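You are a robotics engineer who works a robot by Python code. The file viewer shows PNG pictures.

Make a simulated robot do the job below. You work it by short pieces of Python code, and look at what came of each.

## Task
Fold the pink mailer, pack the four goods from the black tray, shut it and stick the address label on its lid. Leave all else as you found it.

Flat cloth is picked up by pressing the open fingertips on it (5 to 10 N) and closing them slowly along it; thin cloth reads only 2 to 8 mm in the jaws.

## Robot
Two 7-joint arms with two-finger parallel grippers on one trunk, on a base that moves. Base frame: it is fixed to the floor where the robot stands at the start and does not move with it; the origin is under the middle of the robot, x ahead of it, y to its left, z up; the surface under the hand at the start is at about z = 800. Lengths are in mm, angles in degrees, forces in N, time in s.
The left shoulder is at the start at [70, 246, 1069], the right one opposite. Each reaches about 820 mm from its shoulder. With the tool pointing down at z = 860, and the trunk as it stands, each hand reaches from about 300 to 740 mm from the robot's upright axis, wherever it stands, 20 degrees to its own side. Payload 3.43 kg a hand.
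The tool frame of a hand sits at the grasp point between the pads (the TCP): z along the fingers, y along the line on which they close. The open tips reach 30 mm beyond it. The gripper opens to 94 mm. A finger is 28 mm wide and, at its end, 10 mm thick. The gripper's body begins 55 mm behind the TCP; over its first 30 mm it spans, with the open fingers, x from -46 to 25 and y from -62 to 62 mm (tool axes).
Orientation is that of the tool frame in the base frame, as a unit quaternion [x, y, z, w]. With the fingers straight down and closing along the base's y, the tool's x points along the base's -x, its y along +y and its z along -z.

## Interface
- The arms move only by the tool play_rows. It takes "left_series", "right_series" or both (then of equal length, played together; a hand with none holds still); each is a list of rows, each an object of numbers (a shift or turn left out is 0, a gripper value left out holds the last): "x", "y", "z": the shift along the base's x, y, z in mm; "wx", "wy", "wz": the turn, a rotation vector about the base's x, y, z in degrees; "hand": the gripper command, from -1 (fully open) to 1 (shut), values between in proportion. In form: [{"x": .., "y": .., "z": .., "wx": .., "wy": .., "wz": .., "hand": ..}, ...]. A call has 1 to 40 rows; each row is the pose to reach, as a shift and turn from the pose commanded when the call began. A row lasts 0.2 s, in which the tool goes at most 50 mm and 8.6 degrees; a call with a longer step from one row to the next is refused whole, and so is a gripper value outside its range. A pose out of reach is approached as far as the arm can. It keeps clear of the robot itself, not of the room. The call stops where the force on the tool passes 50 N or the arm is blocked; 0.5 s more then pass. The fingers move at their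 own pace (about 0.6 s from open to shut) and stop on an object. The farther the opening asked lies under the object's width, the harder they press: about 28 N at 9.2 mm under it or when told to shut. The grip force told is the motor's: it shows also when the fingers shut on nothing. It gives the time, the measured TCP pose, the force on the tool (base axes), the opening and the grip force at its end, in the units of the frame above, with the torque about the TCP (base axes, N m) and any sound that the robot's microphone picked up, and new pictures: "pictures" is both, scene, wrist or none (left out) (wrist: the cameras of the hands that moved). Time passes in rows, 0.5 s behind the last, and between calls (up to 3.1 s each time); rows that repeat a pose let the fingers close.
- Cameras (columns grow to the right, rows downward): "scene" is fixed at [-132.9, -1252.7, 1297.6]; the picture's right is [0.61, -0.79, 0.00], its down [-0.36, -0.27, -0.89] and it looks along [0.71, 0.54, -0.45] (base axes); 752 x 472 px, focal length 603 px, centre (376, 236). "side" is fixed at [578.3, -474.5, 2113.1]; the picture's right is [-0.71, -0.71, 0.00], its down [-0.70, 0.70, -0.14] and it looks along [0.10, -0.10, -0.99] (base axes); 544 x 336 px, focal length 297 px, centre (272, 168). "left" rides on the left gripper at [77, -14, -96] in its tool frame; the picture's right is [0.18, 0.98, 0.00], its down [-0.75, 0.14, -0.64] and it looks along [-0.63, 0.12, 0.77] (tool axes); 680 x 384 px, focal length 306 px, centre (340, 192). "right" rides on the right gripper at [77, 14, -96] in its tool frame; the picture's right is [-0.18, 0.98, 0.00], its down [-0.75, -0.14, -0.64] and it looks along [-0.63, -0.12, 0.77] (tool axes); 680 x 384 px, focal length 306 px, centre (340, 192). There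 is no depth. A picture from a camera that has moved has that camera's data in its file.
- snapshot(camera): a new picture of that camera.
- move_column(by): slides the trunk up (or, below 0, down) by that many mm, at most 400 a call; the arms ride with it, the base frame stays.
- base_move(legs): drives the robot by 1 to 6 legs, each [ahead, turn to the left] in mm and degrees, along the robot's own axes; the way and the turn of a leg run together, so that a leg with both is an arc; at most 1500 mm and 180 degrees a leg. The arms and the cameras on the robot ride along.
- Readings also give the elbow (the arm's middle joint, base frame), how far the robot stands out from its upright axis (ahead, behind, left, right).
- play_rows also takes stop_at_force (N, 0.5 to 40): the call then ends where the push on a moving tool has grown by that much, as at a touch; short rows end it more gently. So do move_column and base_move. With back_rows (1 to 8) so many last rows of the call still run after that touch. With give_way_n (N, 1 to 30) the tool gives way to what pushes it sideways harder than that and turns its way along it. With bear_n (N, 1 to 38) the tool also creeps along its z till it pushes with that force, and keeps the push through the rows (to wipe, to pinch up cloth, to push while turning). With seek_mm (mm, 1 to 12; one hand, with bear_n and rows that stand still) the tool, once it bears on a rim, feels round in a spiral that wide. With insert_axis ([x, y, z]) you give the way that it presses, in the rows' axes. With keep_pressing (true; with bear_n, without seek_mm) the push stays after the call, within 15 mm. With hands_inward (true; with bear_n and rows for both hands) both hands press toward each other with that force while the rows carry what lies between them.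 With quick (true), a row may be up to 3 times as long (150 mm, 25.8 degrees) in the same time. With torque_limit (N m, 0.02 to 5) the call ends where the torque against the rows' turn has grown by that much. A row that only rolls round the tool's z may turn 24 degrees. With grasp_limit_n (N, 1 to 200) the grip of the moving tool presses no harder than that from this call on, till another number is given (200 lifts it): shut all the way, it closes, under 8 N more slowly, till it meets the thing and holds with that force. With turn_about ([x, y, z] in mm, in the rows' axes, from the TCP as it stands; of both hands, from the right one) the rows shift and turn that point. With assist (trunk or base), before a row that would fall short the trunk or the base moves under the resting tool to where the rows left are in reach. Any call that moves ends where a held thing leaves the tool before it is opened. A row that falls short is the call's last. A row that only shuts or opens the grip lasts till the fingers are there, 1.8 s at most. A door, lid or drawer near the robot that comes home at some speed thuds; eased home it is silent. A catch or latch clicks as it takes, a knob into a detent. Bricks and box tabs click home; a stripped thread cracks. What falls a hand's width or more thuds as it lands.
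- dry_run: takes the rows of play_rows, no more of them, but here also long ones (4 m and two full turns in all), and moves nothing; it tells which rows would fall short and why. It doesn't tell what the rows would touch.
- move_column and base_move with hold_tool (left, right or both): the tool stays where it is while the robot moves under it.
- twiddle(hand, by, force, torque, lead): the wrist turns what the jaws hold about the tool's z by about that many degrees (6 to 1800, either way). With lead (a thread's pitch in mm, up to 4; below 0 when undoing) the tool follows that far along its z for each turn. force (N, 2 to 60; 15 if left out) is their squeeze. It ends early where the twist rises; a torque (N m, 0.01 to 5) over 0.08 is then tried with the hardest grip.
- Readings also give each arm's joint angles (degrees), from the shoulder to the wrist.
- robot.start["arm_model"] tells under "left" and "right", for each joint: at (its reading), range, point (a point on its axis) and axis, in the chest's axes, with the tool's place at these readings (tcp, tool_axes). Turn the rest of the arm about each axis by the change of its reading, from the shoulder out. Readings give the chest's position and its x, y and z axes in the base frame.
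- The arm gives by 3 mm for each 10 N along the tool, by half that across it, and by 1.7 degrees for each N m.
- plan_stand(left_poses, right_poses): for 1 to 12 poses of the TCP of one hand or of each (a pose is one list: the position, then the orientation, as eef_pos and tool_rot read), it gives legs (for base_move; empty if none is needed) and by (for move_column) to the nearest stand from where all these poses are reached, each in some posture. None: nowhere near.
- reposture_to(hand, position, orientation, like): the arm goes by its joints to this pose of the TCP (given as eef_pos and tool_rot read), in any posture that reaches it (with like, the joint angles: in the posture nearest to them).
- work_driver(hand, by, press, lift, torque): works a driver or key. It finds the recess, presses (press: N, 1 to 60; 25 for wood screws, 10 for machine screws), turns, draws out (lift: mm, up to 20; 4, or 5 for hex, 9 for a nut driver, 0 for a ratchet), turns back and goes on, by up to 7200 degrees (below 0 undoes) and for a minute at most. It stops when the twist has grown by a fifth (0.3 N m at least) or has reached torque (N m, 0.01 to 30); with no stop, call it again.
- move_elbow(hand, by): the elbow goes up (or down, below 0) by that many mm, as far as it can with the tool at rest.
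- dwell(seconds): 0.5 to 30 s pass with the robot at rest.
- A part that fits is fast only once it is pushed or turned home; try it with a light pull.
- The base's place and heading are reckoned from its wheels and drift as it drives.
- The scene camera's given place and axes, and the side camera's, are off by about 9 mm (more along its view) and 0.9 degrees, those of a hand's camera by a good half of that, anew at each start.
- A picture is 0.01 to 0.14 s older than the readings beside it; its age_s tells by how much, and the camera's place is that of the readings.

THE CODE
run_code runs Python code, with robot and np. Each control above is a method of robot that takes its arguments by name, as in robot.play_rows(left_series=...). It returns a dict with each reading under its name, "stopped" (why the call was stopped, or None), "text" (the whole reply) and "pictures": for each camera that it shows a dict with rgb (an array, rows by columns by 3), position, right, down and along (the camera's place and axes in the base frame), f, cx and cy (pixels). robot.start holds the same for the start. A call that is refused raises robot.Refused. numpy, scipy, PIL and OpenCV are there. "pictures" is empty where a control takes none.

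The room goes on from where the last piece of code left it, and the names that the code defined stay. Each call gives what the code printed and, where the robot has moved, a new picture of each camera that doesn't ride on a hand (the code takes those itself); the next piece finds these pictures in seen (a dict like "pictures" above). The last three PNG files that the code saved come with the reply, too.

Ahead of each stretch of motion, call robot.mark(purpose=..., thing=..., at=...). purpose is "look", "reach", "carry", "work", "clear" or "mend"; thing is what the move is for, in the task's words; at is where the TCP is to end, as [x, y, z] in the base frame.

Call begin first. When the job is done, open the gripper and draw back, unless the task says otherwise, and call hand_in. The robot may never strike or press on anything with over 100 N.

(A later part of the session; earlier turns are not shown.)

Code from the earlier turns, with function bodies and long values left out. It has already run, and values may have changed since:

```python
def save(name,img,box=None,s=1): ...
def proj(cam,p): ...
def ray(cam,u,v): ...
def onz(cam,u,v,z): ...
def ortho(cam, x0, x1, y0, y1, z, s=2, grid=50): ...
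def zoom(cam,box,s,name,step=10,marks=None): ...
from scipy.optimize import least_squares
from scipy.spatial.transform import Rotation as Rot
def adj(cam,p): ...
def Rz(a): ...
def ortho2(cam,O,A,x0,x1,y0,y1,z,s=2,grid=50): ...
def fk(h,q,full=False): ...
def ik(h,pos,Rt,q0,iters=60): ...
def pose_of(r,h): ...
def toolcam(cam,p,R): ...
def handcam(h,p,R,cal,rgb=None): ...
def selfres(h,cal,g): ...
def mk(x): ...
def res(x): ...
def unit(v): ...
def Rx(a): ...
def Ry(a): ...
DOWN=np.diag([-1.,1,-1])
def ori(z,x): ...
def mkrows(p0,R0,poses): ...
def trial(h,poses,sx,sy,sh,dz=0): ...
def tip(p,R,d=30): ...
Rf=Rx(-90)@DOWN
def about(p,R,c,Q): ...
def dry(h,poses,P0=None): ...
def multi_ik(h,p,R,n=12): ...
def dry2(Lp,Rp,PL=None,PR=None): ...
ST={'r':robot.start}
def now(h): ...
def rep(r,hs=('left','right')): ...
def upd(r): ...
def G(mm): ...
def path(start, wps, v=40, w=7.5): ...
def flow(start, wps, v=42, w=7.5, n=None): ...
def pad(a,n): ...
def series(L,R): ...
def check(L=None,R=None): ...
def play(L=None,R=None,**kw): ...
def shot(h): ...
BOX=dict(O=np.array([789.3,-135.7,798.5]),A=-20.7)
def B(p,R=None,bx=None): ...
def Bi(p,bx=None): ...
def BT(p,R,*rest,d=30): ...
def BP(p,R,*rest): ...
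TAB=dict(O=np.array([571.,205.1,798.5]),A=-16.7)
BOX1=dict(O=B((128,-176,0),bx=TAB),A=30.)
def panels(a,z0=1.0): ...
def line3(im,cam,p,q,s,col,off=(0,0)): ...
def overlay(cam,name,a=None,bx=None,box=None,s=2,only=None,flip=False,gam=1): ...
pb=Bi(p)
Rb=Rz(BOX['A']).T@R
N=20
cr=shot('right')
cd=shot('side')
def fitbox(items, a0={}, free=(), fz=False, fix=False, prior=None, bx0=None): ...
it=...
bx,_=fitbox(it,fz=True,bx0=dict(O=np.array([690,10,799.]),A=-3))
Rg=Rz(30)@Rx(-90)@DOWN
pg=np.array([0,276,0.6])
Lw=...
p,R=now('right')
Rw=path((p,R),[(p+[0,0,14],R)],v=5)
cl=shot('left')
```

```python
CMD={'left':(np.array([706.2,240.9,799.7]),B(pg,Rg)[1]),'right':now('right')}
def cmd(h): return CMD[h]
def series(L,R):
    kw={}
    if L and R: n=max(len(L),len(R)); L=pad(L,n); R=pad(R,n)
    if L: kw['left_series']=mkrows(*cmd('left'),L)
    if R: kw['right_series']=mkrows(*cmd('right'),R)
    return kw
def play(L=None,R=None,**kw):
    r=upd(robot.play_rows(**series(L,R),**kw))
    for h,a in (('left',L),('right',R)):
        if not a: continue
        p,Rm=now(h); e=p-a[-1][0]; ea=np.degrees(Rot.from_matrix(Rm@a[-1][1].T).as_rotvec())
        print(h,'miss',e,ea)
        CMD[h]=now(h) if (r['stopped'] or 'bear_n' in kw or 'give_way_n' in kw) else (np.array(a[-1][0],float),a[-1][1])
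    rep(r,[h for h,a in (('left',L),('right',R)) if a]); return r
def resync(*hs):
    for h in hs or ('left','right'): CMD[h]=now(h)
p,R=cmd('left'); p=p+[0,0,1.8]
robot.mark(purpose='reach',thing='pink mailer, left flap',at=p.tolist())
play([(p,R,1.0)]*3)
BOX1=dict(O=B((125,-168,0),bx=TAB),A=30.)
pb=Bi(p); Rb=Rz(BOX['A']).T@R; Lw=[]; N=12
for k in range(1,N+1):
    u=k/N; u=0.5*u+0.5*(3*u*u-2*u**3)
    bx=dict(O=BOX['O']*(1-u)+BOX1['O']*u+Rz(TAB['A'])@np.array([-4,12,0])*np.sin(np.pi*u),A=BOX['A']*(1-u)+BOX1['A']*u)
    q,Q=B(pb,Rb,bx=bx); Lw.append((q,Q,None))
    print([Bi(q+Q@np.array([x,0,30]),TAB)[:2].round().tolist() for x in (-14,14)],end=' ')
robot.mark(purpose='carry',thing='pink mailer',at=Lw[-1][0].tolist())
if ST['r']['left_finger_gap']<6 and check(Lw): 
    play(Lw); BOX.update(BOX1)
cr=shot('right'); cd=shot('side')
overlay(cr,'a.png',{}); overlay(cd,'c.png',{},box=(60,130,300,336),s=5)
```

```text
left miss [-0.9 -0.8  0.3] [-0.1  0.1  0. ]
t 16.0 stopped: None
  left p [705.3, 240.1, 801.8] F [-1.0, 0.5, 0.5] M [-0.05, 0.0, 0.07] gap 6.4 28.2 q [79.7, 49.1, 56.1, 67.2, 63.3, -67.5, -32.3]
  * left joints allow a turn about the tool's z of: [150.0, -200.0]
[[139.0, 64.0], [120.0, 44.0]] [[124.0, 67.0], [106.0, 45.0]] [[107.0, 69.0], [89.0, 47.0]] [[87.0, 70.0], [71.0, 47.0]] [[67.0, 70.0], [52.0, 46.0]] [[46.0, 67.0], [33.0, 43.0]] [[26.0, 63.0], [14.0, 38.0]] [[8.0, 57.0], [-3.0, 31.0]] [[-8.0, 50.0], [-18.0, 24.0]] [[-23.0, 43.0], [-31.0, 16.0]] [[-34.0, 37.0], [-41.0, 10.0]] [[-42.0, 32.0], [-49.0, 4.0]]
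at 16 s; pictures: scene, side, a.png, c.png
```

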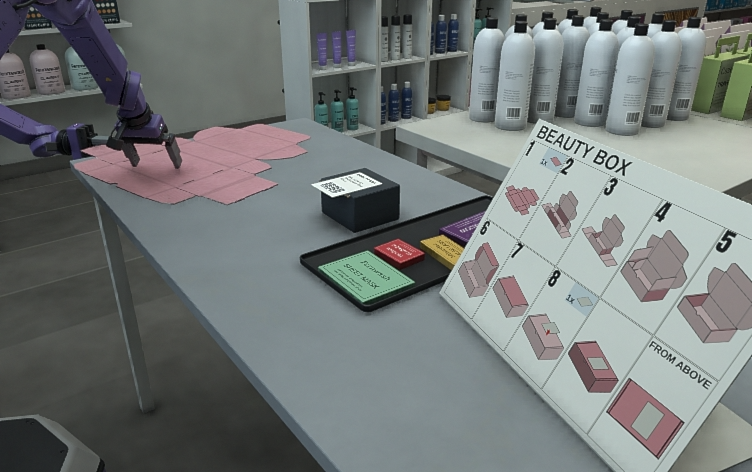

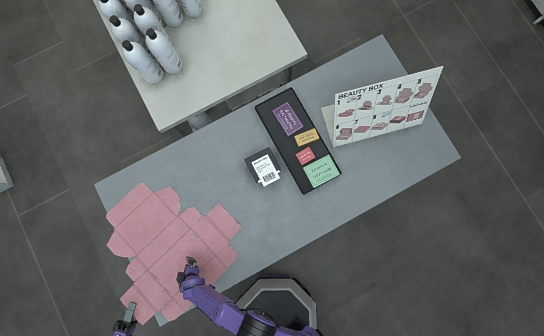

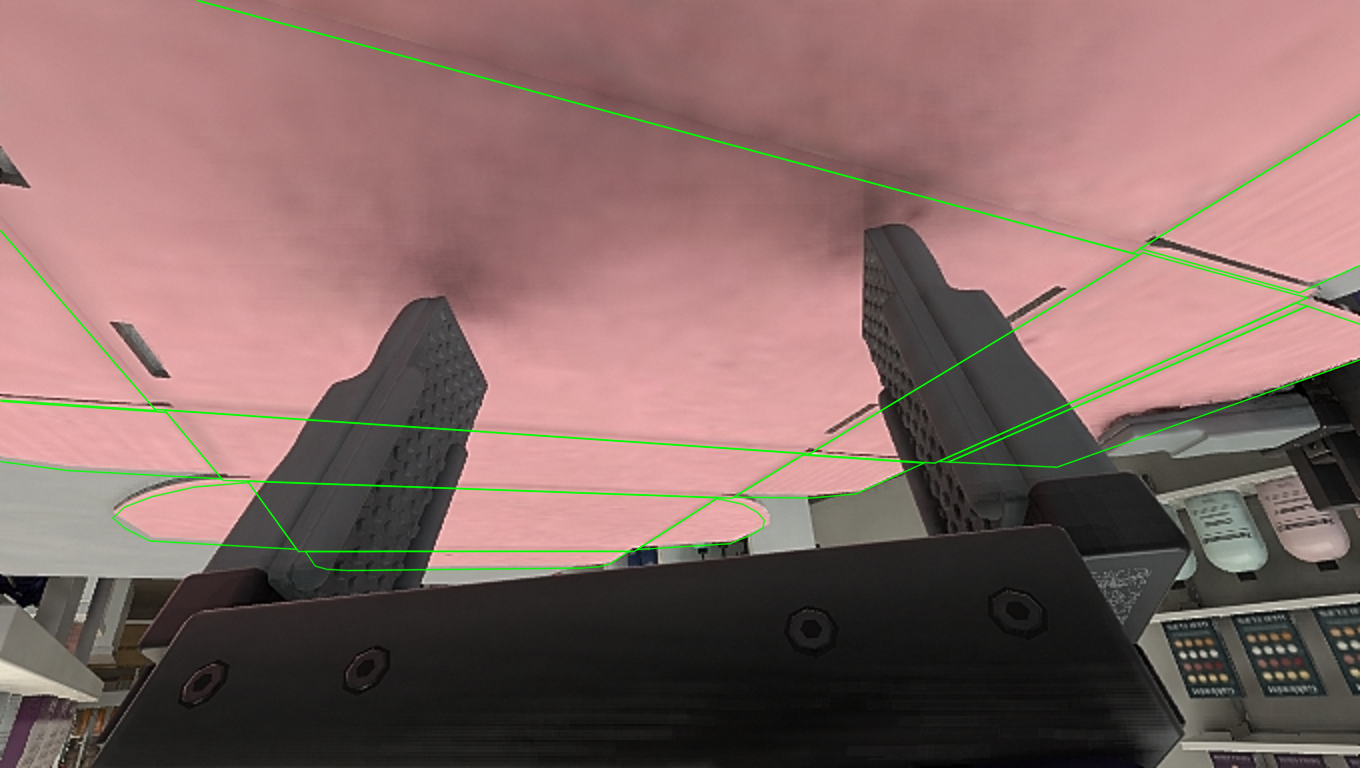

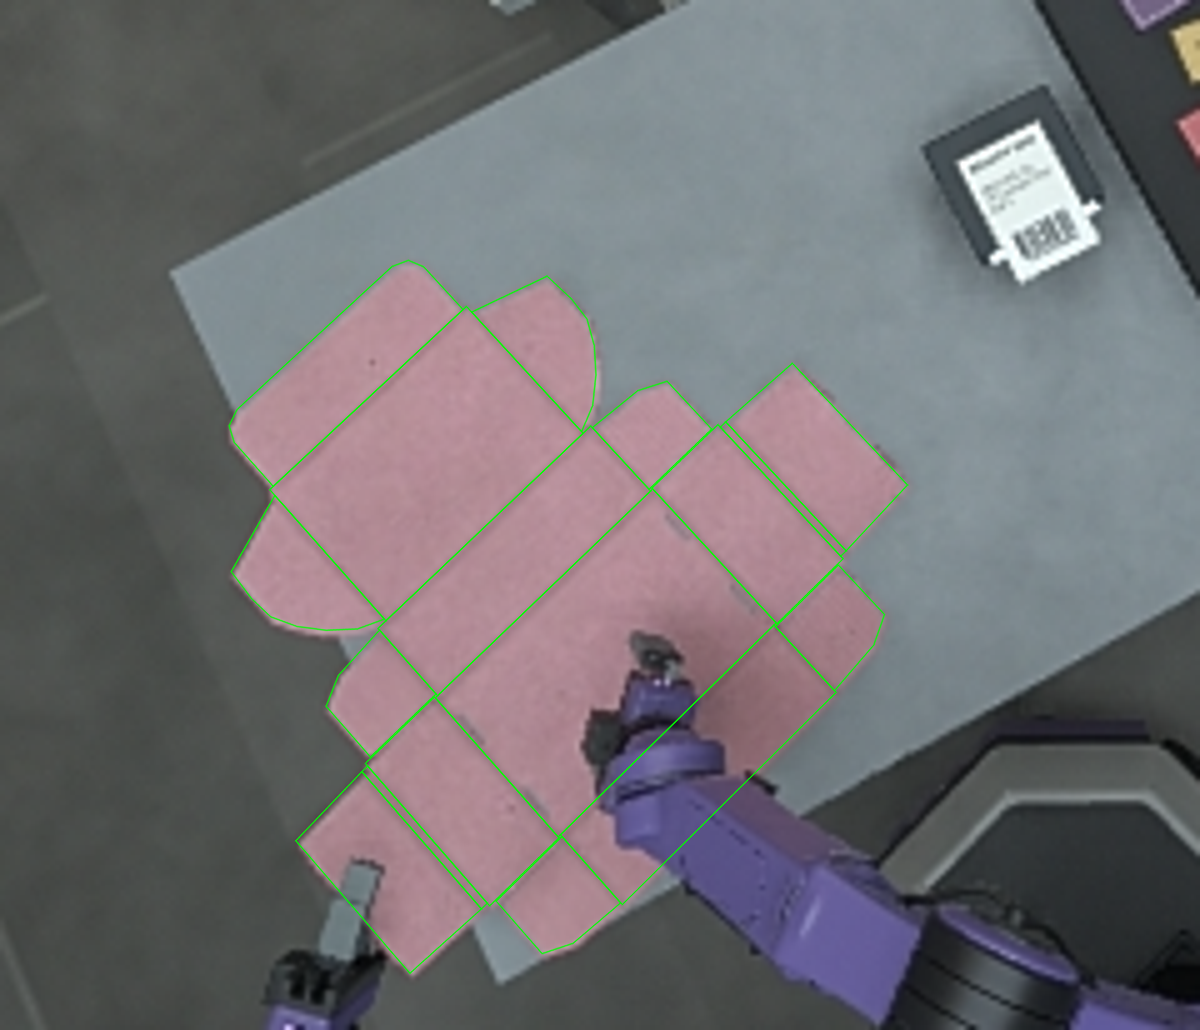

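```python
cl=shot('left'); overlay(cl,'a.png',None,box=(200,40,480,290),s=5,gam=0.7)
r=robot.snapshot(camera='left'); print(r.keys(), r['text'])
```

```text
dict_keys(['stopped', 'text', 'taken', 'pictures']) taken
at 16 s; pictures: a.png
```

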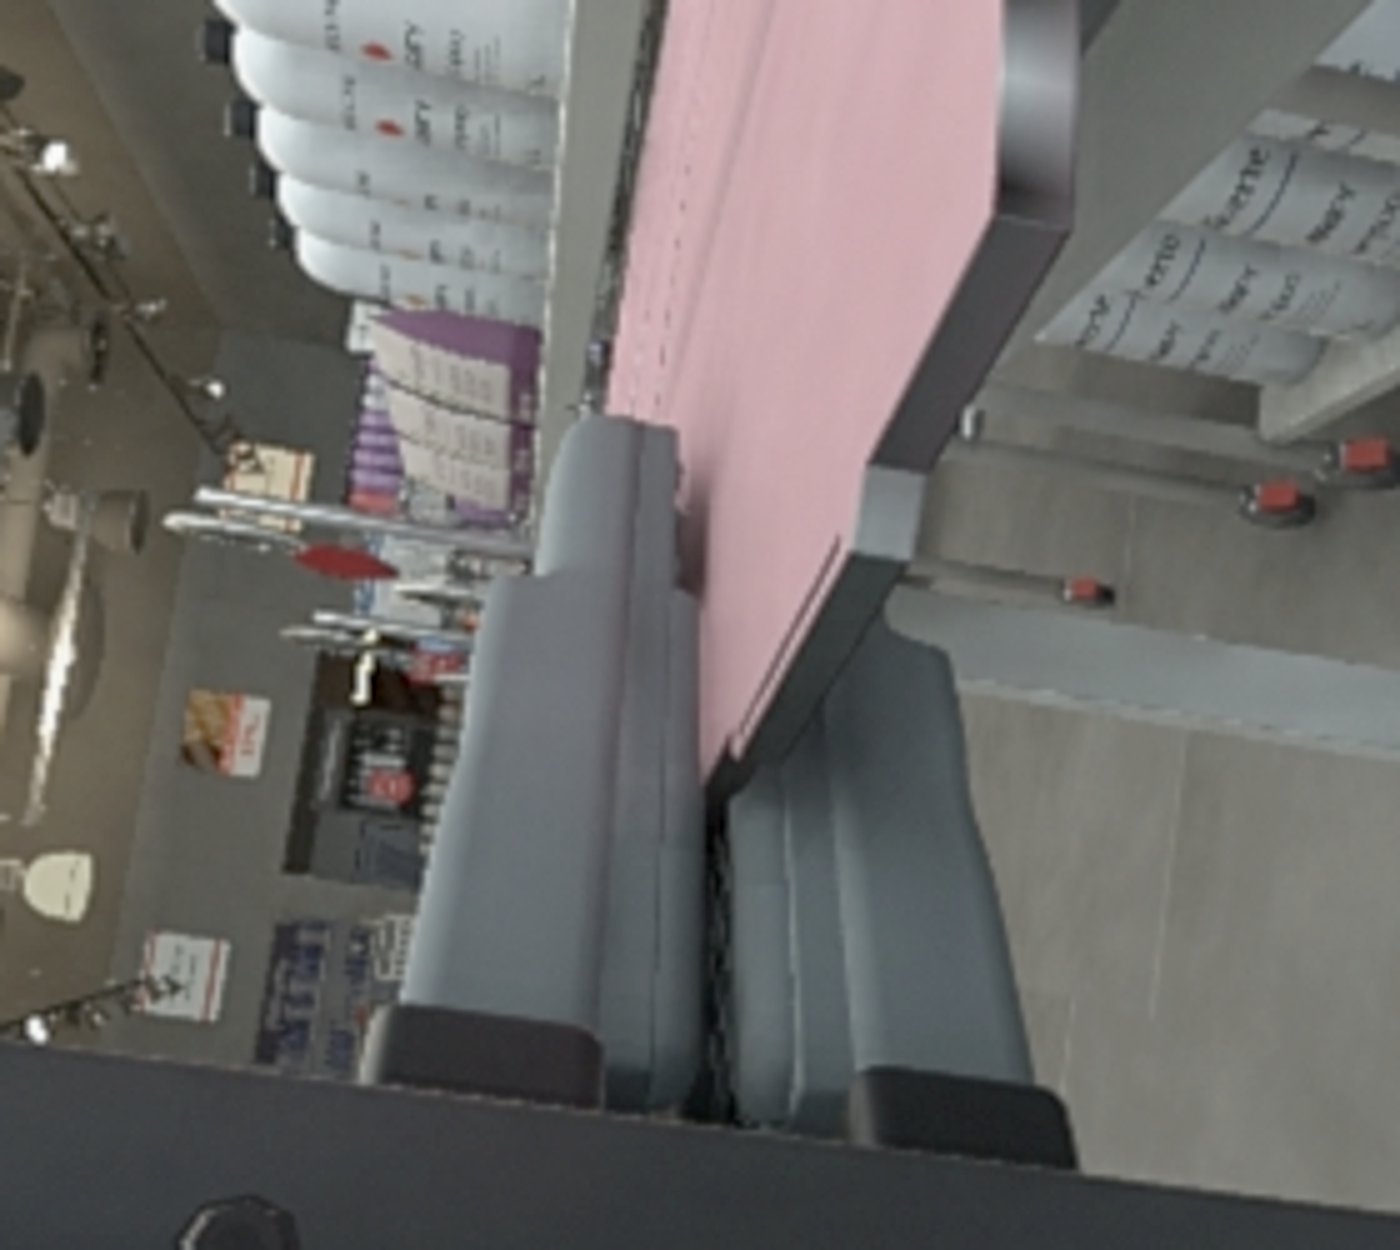

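```python
robot.mark(purpose='carry',thing='pink mailer',at=Lw[-1][0].tolist())
if check(Lw): 
    play(Lw); BOX.update(dict(O=BOX1['O'].copy(),A=BOX1['A']))
cr=shot('right'); cd=shot('side')
overlay(cr,'a.png',{}); overlay(cd,'c.png',{},box=(60,130,300,336),s=5)
```

```text
dry 12 0 every row is in reach
left miss [-0.6 -0.2 -1.3] [-0.1 -0.3 -0.1]
t 18.9 stopped: None
  left p [505.8, 250.2, 800.2] F [1.1, 0.1, 2.2] M [-0.09, -0.09, 0.08] gap 6.4 27.9 q [70.0, 85.5, 53.7, 125.4, 100.3, -56.4, -102.0]
  * left joints allow a turn about the tool's z of: [70.0, -270.0]
at 19 s; pictures: scene, side, a.png, c.png
```

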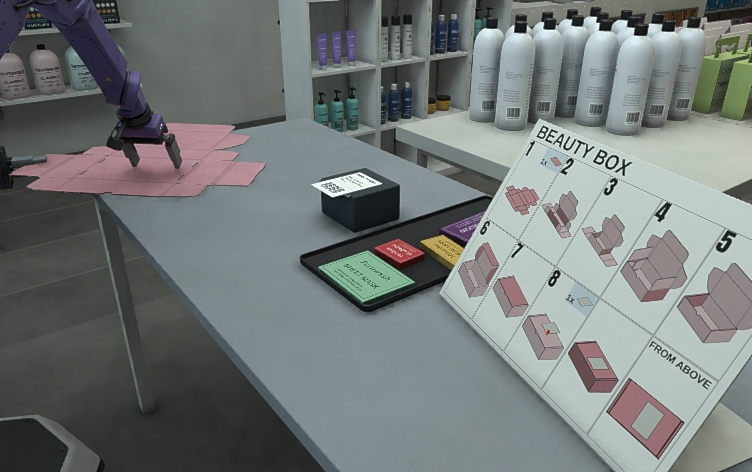

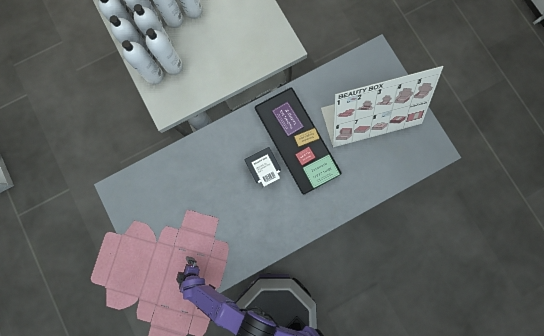

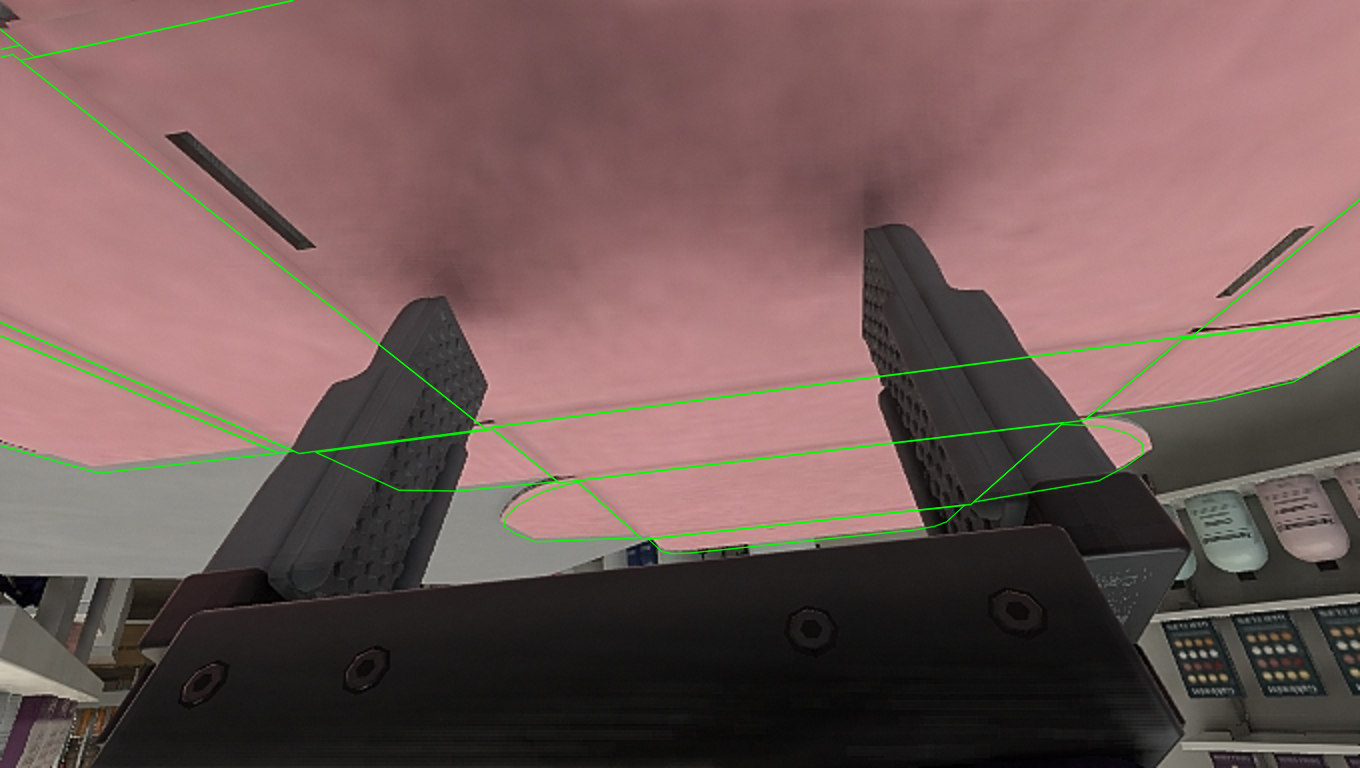

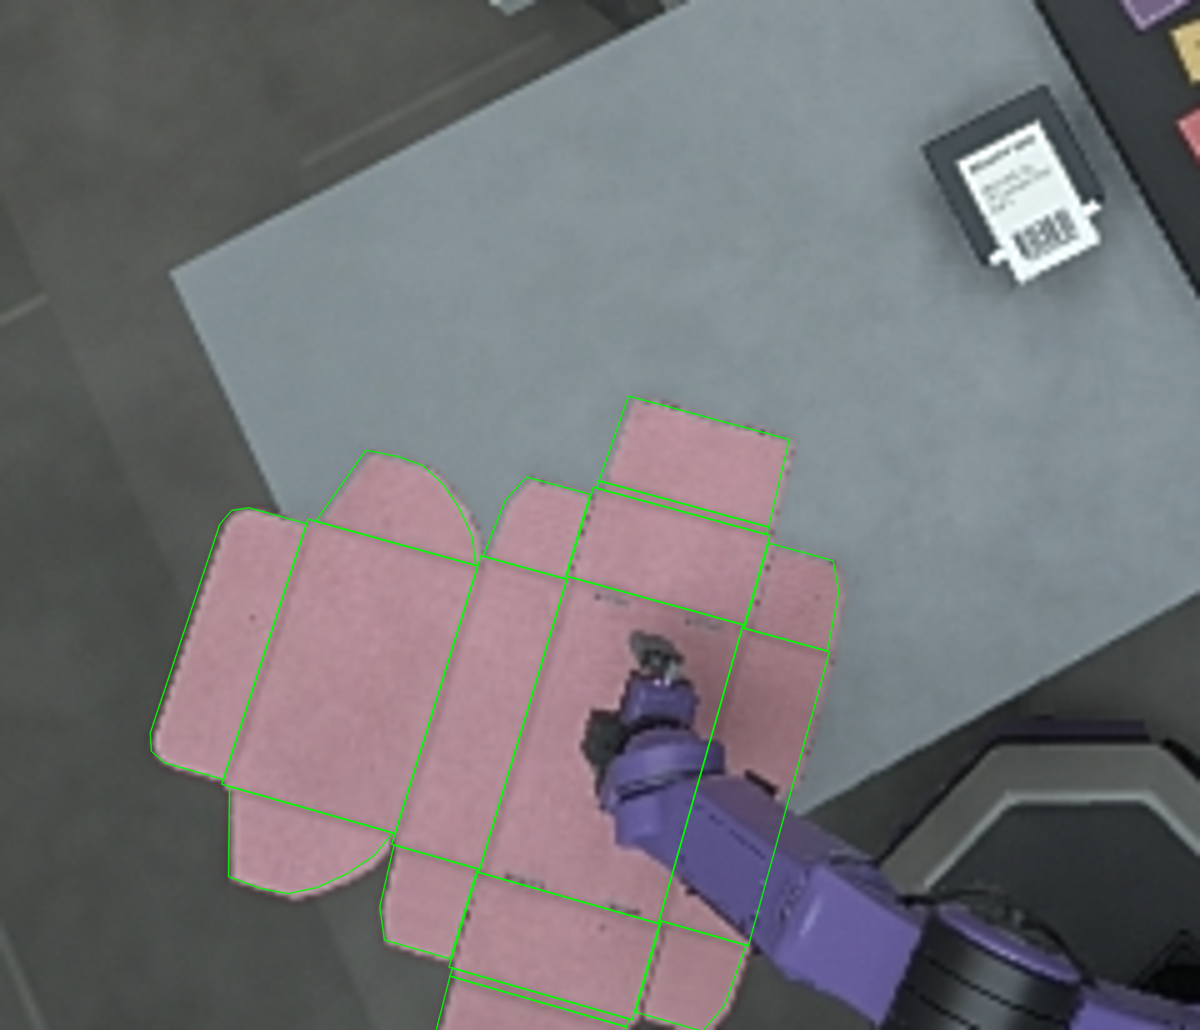

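```python
it=[(cr,(80.5,124.5,1.5),(596,165.3)),(cr,(-79,-123,1.5),(0,0),1e3),(cr,(26.5,-122,1.5),(83,68)),(cr,(57.5,-117,1.5),(157.5,123.5)),(cr,(57.5,117,1.5),(608.5,148)),(cr,(26.5,122,1.5),(655.5,113.5)),(cr,(80.5,-123,1.5),(247,211))]
bx,_=fitbox([i for i in it if len(i)==3],fz=True)
BOX['O'][:2]=bx['O'][:2]; BOX['A']=float(bx['A'])
def parts(h,g):
    sy=-1 if h=='left' else 1; out={}
    for n,s_ in (('+',1),('-',-1)):
        for nm,(xh,y0,y1,z0,z1) in dict(tip=(14,0,9.5,0,30),rear=(14,-2.3,15.5,-45,0),hold=(15,2,17,-56,-45)).items():
            ys=sorted([s_*(g/2+y0),s_*(g/2+y1)]); out[nm+n]=(-xh,xh,ys[0],ys[1],z0,z1)
    out['body']=(-25,25,-58,58,-115,-55); out['conn']=(-50,-25,-18,18,-115,-72); out['wrist']=(-40,40,-40,40,-150,-115); out['wrist2']=(-50,50,-50,50,-245,-150)
    out['cam']=(68,104,sy*14-17,sy*14+17,-125,-89); out['brk']=(35,95,sy*7-10,sy*7+10,-150,-118)
    return out
def sdbox(P_,b):
    c=np.array([(b[0]+b[1])/2,(b[2]+b[3])/2,(b[4]+b[5])/2]); e=np.array([b[1]-b[0],b[3]-b[2],b[5]-b[4]])/2
    q=np.abs(P_-c)-e; return np.linalg.norm(np.maximum(q,0),axis=-1)+np.minimum(q.max(-1),0)
def samp(pl,st=4):
    pts=[]
    for i in range(1,len(pl)-1):
        a,b,c=pl[0],pl[i],pl[i+1]; n=int(max(np.linalg.norm(b-a),np.linalg.norm(c-a),np.linalg.norm(c-b))/st)+1
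        u,v=np.meshgrid(np.linspace(0,1,n+1),np.linspace(0,1,n+1)); m=u+v<=1+1e-9
        pts.append(a+u[m][:,None]*(b-a)+v[m][:,None]*(c-a))
    return np.concatenate(pts)
def partpts(h,g,p,R):
    out=[]
    for b in parts(h,g).values():
        gr=np.stack(np.meshgrid(*[np.linspace(b[2*i],b[2*i+1],int((b[2*i+1]-b[2*i])/12)+2) for i in range(3)]),-1).reshape(-1,3); out.append(gr)
    return np.concatenate(out)@R.T+p
def clear(h,poses,angs,g,thr=8,other=None,table=True,bx=None):
    bx=bx or BOX; best={}; cache={}
    for k,ps in enumerate(poses):
        a=angs[k] if isinstance(angs,list) else angs; key=str(a)
        gg=g[k] if isinstance(g,list) else g
        if key not in cache: cache[key]={n:samp(pl)@Rz(bx['A']).T+bx['O'] for n,pl in panels(a).items()} if a is not None else {}
        obj=dict(cache[key])
        if other is not None: obj['other']=other[k] if isinstance(other,list) else other
        for n,W in obj.items():
            T=(W-ps[0])@ps[1]
            for pn,b in parts(h,gg).items():
                d=sdbox(T,b).min()
                if d<thr and d<best.get((pn,n),(99,))[0]: best[(pn,n)]=(round(float(d),1),k)
        if table:
            W=(partpts(h,gg,ps[0],ps[1])-TAB['O'])@Rz(TAB['A']); d=sdbox(W,(0,678,-1495,0,-25,0)).min()
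            if d<thr and d<best.get('table',(99,))[0]: best['table']=(round(float(d),1),k)
    print(h,'clear:',best)
p,R=now('right'); print(Bi(p),[Bi(p+R@np.array([13.4,y,29.3])) for y in (-51,51)])
robot.mark(purpose='work',thing='pink mailer, hold the base down',at=(p-[0,0,8]).tolist())
resync('right'); play(None,[(p-[0,0,4],R,None),(p-[0,0,7],R,None)]+[(p-[0,0,8],R,None)]*2,bear_n=12,keep_pressing=True)
p,R=cmd('left'); pf=np.array([205,136,0.])
Lw=[(p,R,G(40))]+flow((p,R),[(p-R[:,2]*62,R,G(46)),BP((90,325,0),Rz(16)@Rf,G(46)),BP((203,235,0),Rf,G(46)),BP(pf,Rf,G(46))],v=36)
clear('left',Lw,{},46,thr=15)
robot.mark(purpose='reach',thing='pink mailer, lid',at=B(pf).tolist())
check(Lw)
```

```text
box {'O': array([590.7,  -0.5, 803.9]), 'A': np.float64(10.96049854156318)} {}
[[-12.4, 3.2], [24.6, 0.1], [-0.4, 3.6], [-0.4, -0.2], [22.0, -1.6], [-86.6, -55.1]]
[ 48.9 -48.1  43.5] [array([ 65.8, -96.3,  11.4]), array([32.9,  0.3, 11.1])]
right miss [1.5 1.7 0. ] [0.2 0.  0.3]
t 20.1 stopped: None
  right p [649.4, -36.7, 835.5] F [-3.8, -1.1, 14.7] M [0.06, 0.16, 0.14] gap 94.0 0.1 q [133.4, -6.6, 22.1, 95.9, -21.0, -16.8, 14.7]
  * right joints allow a turn about the tool's z of: [90.0, -230.0]
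left clear: {('body', 'iL'): (10.2, 0), 'table': (-2.0, 17), ('body', 'wL'): (7.9, 17)}
dry 18 0 left hand would fall short: row 13, 14, 15, 16, 17, 18 (row 13: the arm is stretched; short by 6.0 mm and 1.0 degrees; the last pose is in reach with the trunk moved by -50.0 mm; with assist the robot looks for a place from which the rows are in reach)
at 20 s; pictures: scene, side
```

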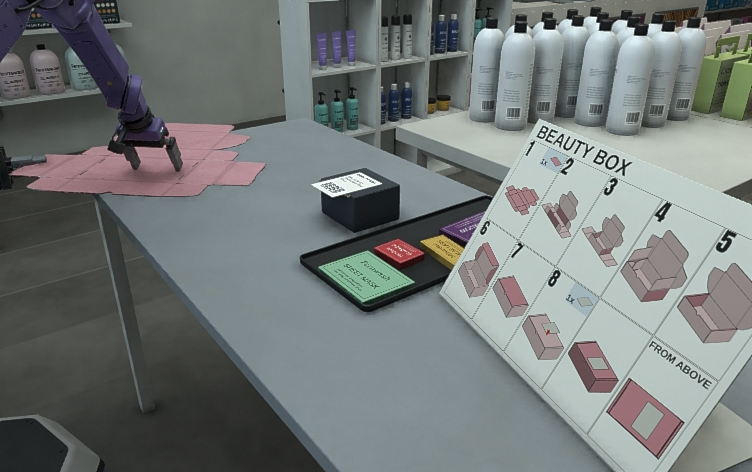

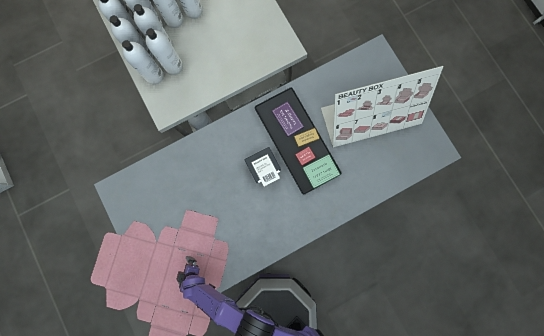

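```python
it=[(cr,(80.5,124.5,1.5),(596,165.3)),(cr,(-57.5,-122,1.5),(83,68)),(cr,(-26.5,-117,1.5),(157.5,123.5)),(cr,(57.5,117,1.5),(608.5,148)),(cr,(26.5,122,1.5),(655.5,113.5)),(cr,(80.5,-123,1.5),(247,211))]
bx,_=fitbox(it,fz=True,bx0=BOX1)
BOX['O']=np.r_[bx['O'][:2],800.]; BOX['A']=float(bx['A'])
p,R=now('right'); print(Bi(p),[Bi(p+R@np.array([13.4,y,29.3])) for y in (-51,51)])
p,R=cmd('left')
Lw=[(p,R,G(40))]+flow((p,R),[(p-R[:,2]*62,R,G(46)),BP((90,325,0),Rz(16)@Rf,G(46)),BP((203,235,0),Rf,G(46)),BP(pf,Rf,G(46))],v=36)
clear('left',Lw,{},46,thr=15)
arc=[B(*about(pf+[0,0,3.5],Rf,(79,0,1),Ry(-a)))+(None,) for a in np.arange(0,116,5)]
clear('left',arc,[dict(back=a) for a in np.arange(0,116,5)],12,thr=12,other=partpts('right',94,*now('right')))
clear('right',[now('right')]*3,[dict(back=a,lid=6) for a in (105,112,118)],94,thr=40,table=False)
check(Lw+arc[1:20])
```

```text
box {'O': array([638.7,   8.8, 798. ]), 'A': np.float64(29.6674174499195)} {}
[[1.7, -0.2], [0.4, 0.9], [-0.6, -2.1], [-1.2, 0.1], [0.4, 0.5], [-0.4, -0.4]]
[-13.2 -44.8  35.5] [array([-12.4, -95.8,   3.3]), array([-13.1,   6.2,   3.3])]
left clear: {('body', 'wL'): (7.9, 15)}
left clear: {('tip+', 'lid'): (3.5, 23), ('tip-', 'lid'): (8.5, 23), ('tip+', 'wL'): (3.5, 23), ('rear+', 'wL'): (1.2, 23), ('hold+', 'wL'): (5.9, 0), ('tip-', 'wL'): (8.5, 23), ('rear-', 'wL'): (6.2, 23), ('hold-', 'wL'): (10.7, 0), ('body', 'wL'): (7.9, 23), ('cam', 'iL'): (5.8, 23)}
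right clear: {('tip+', 'base'): (1.4, 0), ('rear+', 'base'): (28.5, 0), ('tip-', 'base'): (1.7, 2), ('rear-', 'base'): (28.5, 0), ('conn', 'lid'): (-1.2, 2), ('tip-', 'sR'): (24.2, 0), ('rear-', 'sR'): (33.8, 2), ('wrist', 'lid'): (3.1, 2), ('wrist2', 'lid'): (-8.6, 2), ('wrist', 'wR'): (29.1, 2), ('wrist2', 'wR'): (19.0, 2), ('wrist', 'tuck'): (10.5, 2), ('wrist2', 'tuck'): (-18.5, 2), ('body', 'lid'): (23.0, 2), ('body', 'wR'): (25.5, 2)}
dry 35 0 every row is in reach
at 20 s; pictures: scene, side
```

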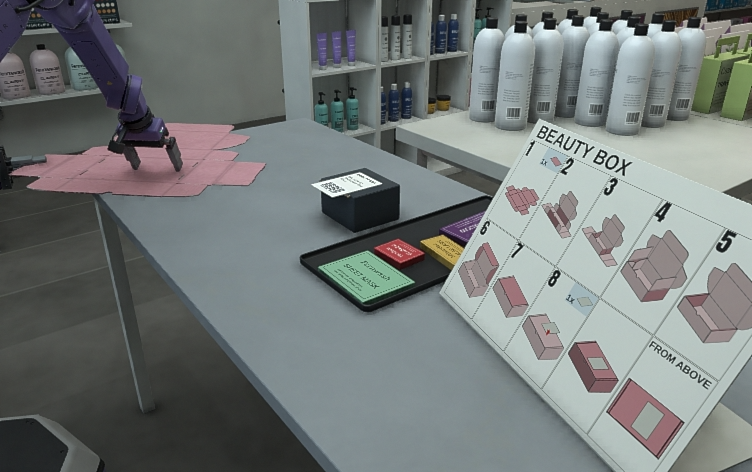

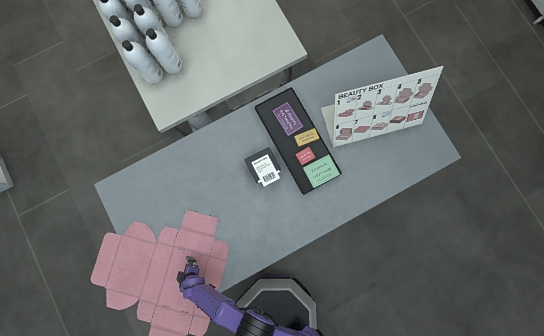

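```python
BOX['O'][0]+=1.5
robot.mark(purpose='reach',thing='pink mailer, lid',at=B(pf).tolist())
play(Lw)
cl=shot('left'); overlay(cl,'a.png',{})
```

```text
left miss [-3.  -1.6 -0.3] [-0.  -0.2 -0.2]
t 24.2 stopped: None
  left p [746.5, 226.8, 799.7] F [0.2, 0.1, 0.2] M [0.0, 0.01, 0.01] gap 45.3 0.0 q [73.0, 41.1, 65.9, 53.0, 57.1, -68.3, -24.8]
  * left joints allow a turn about the tool's z of: [160.0, -200.0]
at 24 s; pictures: scene, side, a.png
```

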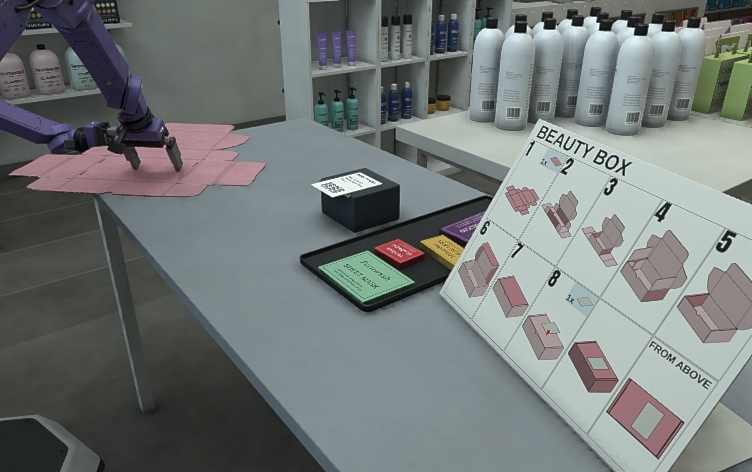

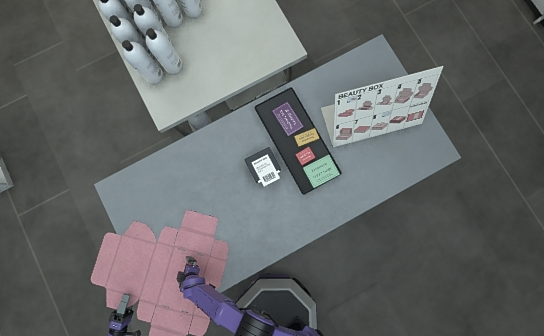

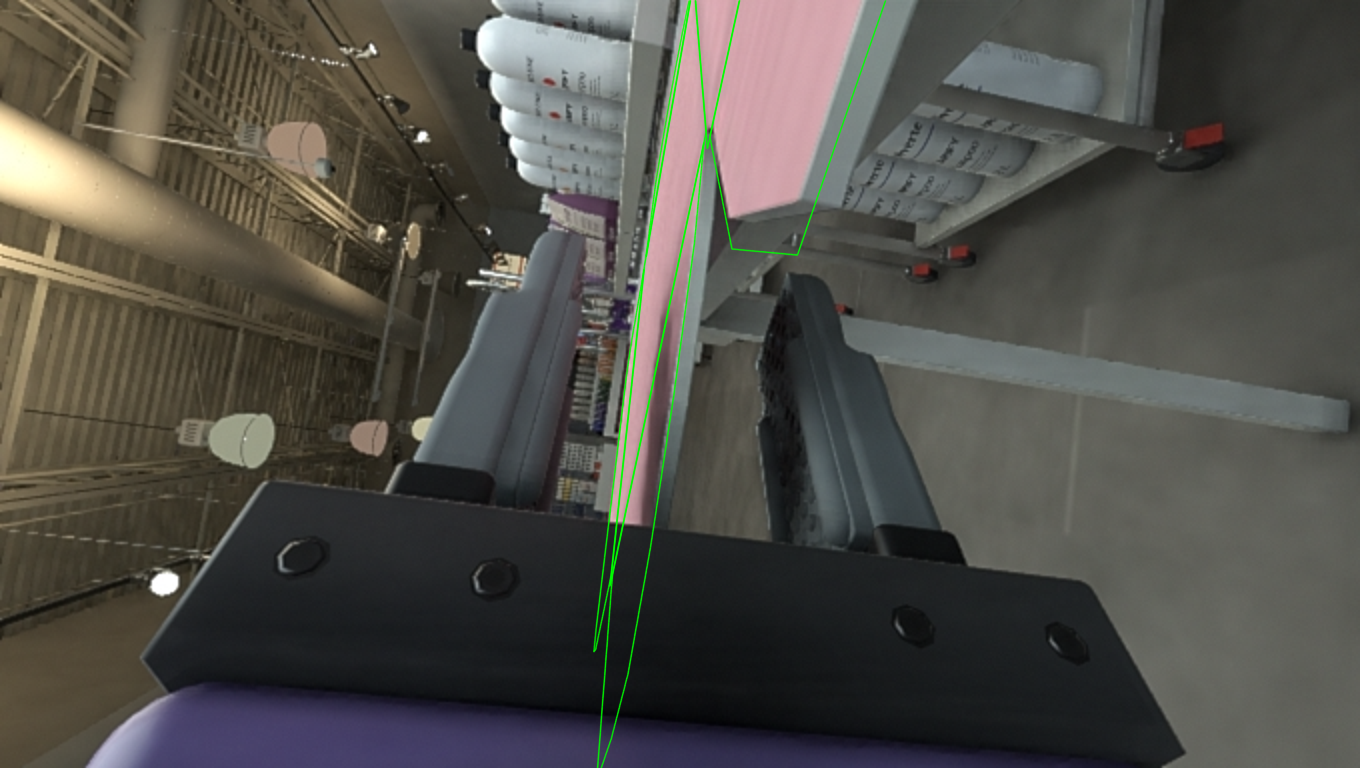

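```python
def forkpose(a,off=3.5,hand=None): return B(*about(pf+[0,0,off],Rf,(79,0,1),Ry(-a)))+(hand,)
Lw=[forkpose(0,2,G(12)),forkpose(0,3,G(12))]+[forkpose(a,3.5,G(12)) for a in [3,8,14,21,28,35,42,49,56,63,70,77,84,90,95,100,103,105]]
robot.mark(purpose='work',thing='pink mailer, back wall',at=Lw[-1][0].tolist())
r=play(Lw); rep(r,['right'])
cr=shot('right'); cs=shot('scene')
a=dict(back=105)
overlay(cr,'a.png',a); overlay(cs,'b.png',a,box=(0,0,300,220),s=5)
```

```text
left miss [-2.4 -0.1 -1.3] [-0.1  0.   0.1]
t 28.8 stopped: None
  left p [608.7, 148.6, 920.8] F [2.1, 1.6, 1.3] M [0.02, -0.01, 0.01] gap 13.2 1.3 q [74.1, 71.7, 82.6, 113.2, 40.8, -28.2, -147.9]
  * left joints allow a turn about the tool's z of: [70.0, -330.0]
t 28.8 stopped: None
  right p [649.2, -36.7, 835.6] F [-3.1, -0.8, 12.9] M [0.07, 0.09, 0.17] gap 94.0 0.1 q [133.5, -6.6, 22.1, 96.2, -21.1, -16.4, 14.6]
  * left joints allow a turn about the tool's z of: [70.0, -330.0]
at 29 s; pictures: scene, side, a.png, b.png
```

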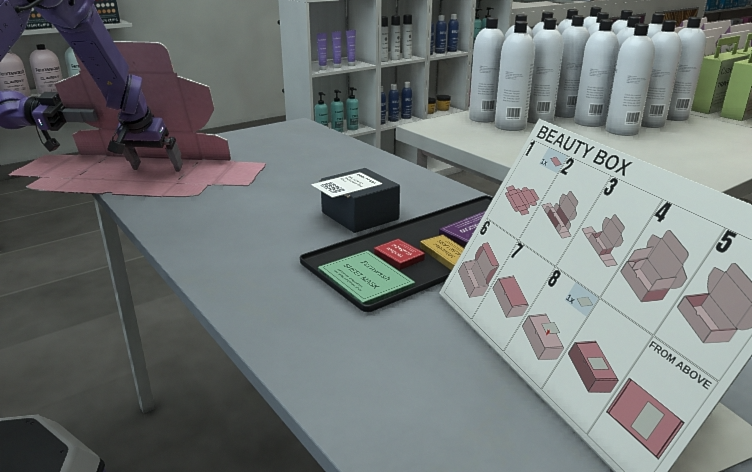

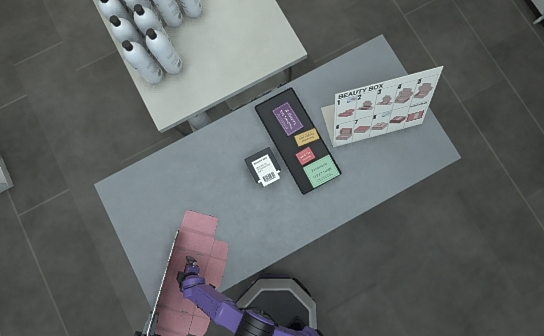

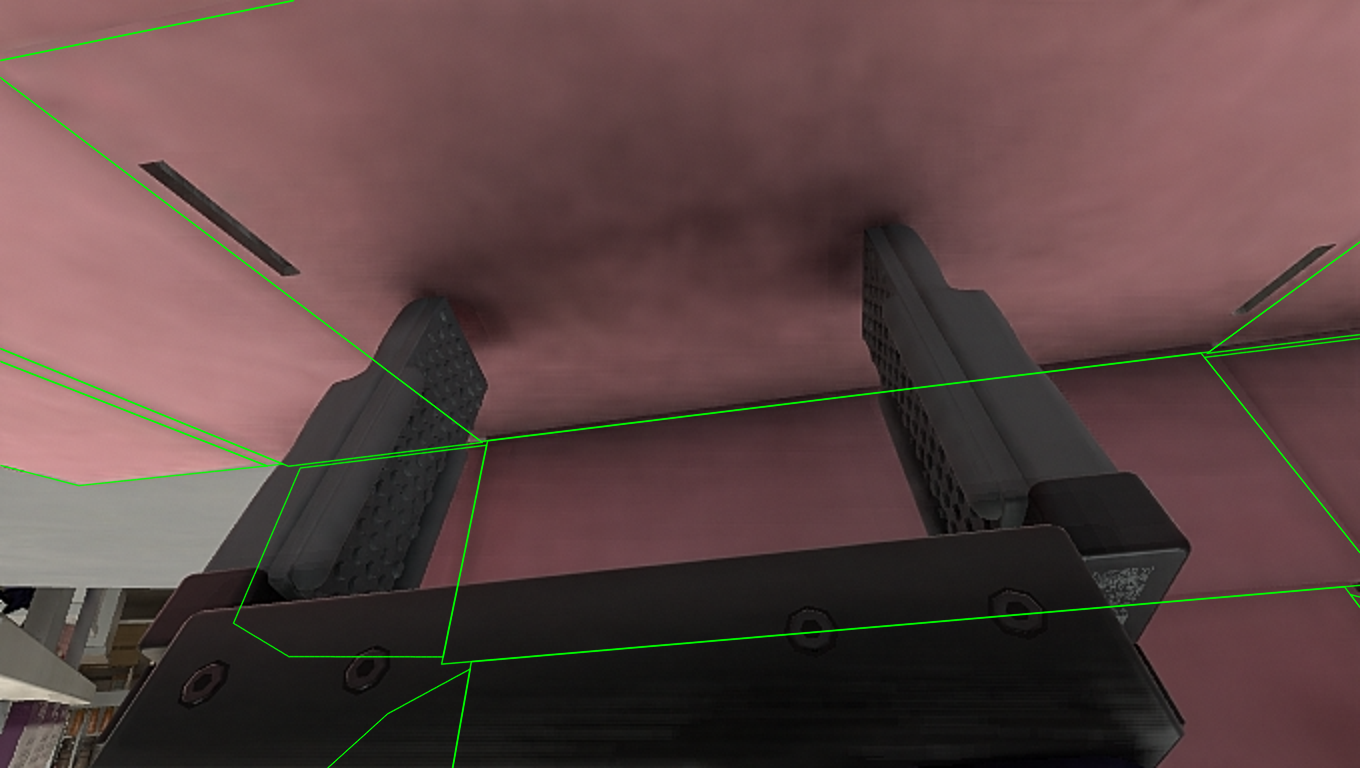

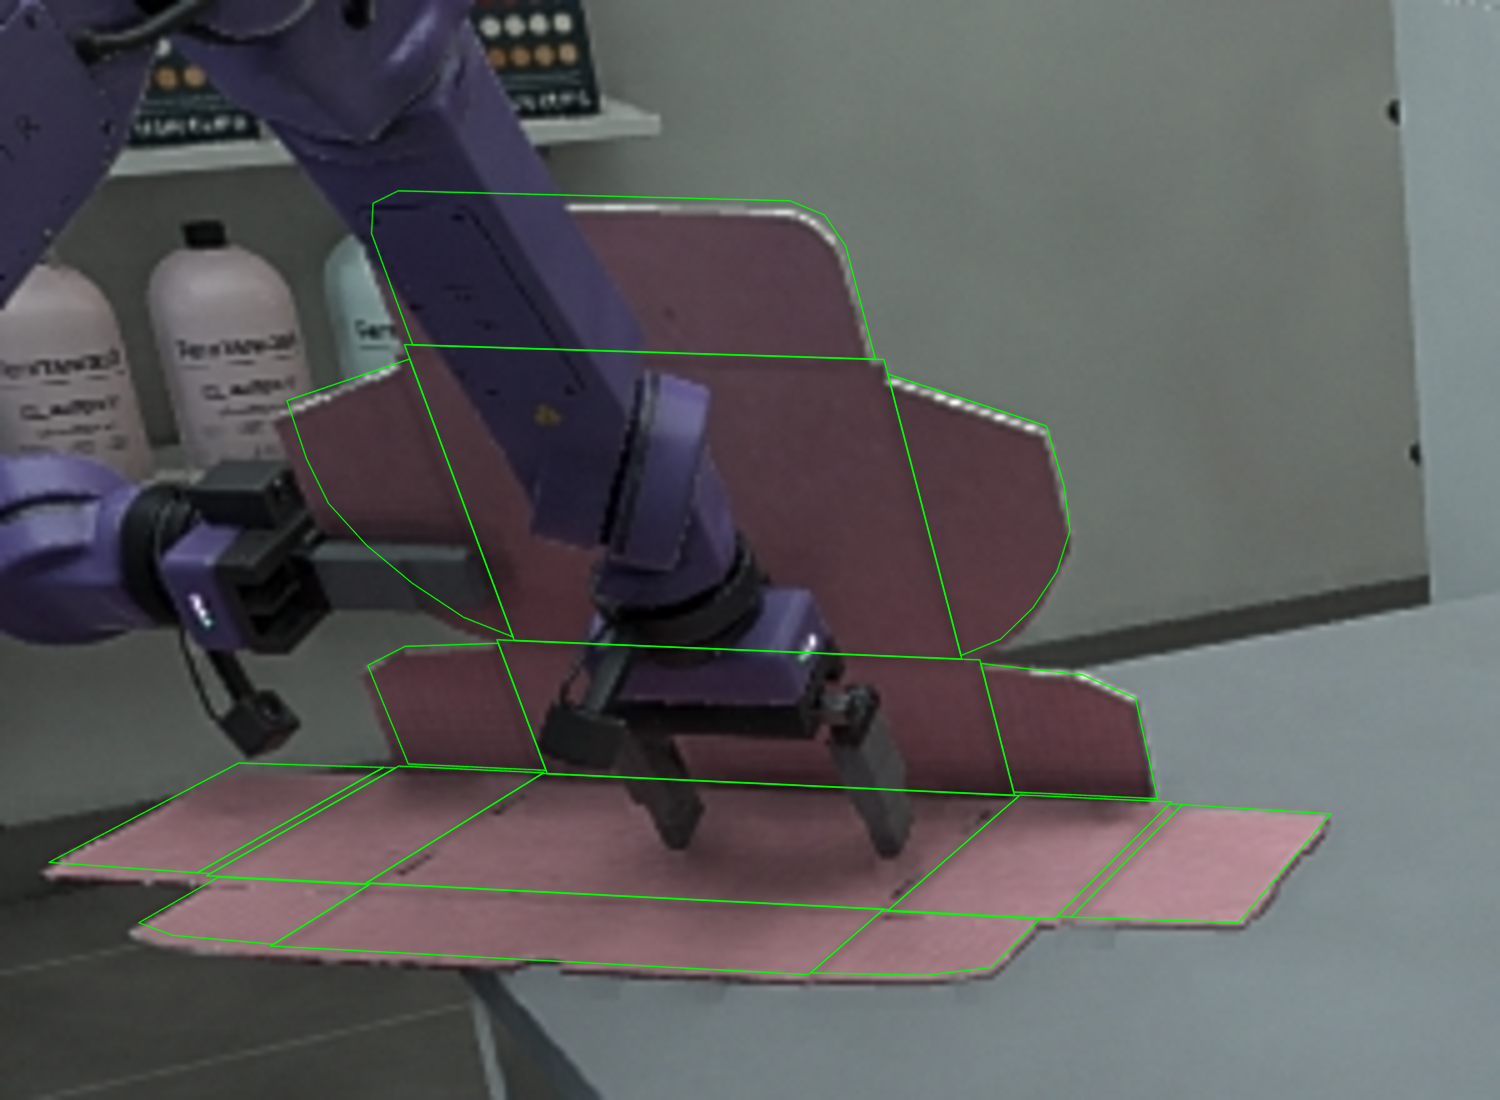

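```python
robot.mark(purpose='work',thing='pink mailer, back wall',at=forkpose(105)[0].tolist())
r=play([forkpose(105,3.5,G(50)),forkpose(105,3.5,-1),forkpose(105,3.5,-1)])
cr=shot('right'); cs=shot('scene'); cl=shot('left'); cd=shot('side')
a=dict(back=88)
overlay(cl,'a.png',a,gam=0.7); overlay(cs,'b.png',a,box=(0,0,300,220),s=5); overlay(cd,'c.png',a,box=(100,180,280,336),s=7)
```

```text
left miss [-3.  -1.4 -1. ] [-0.2 -0.2 -0.1]
t 30.7 stopped: None
  left p [608.1, 147.3, 921.1] F [-0.2, 0.6, 0.0] M [-0.01, 0.01, -0.02] gap 93.9 0.0 q [73.9, 71.5, 82.8, 113.1, 41.1, -28.2, -148.3]
  * left joints allow a turn about the tool's z of: [70.0, -330.0]
at 31 s; pictures: scene, side, a.png, b.png, c.png
```

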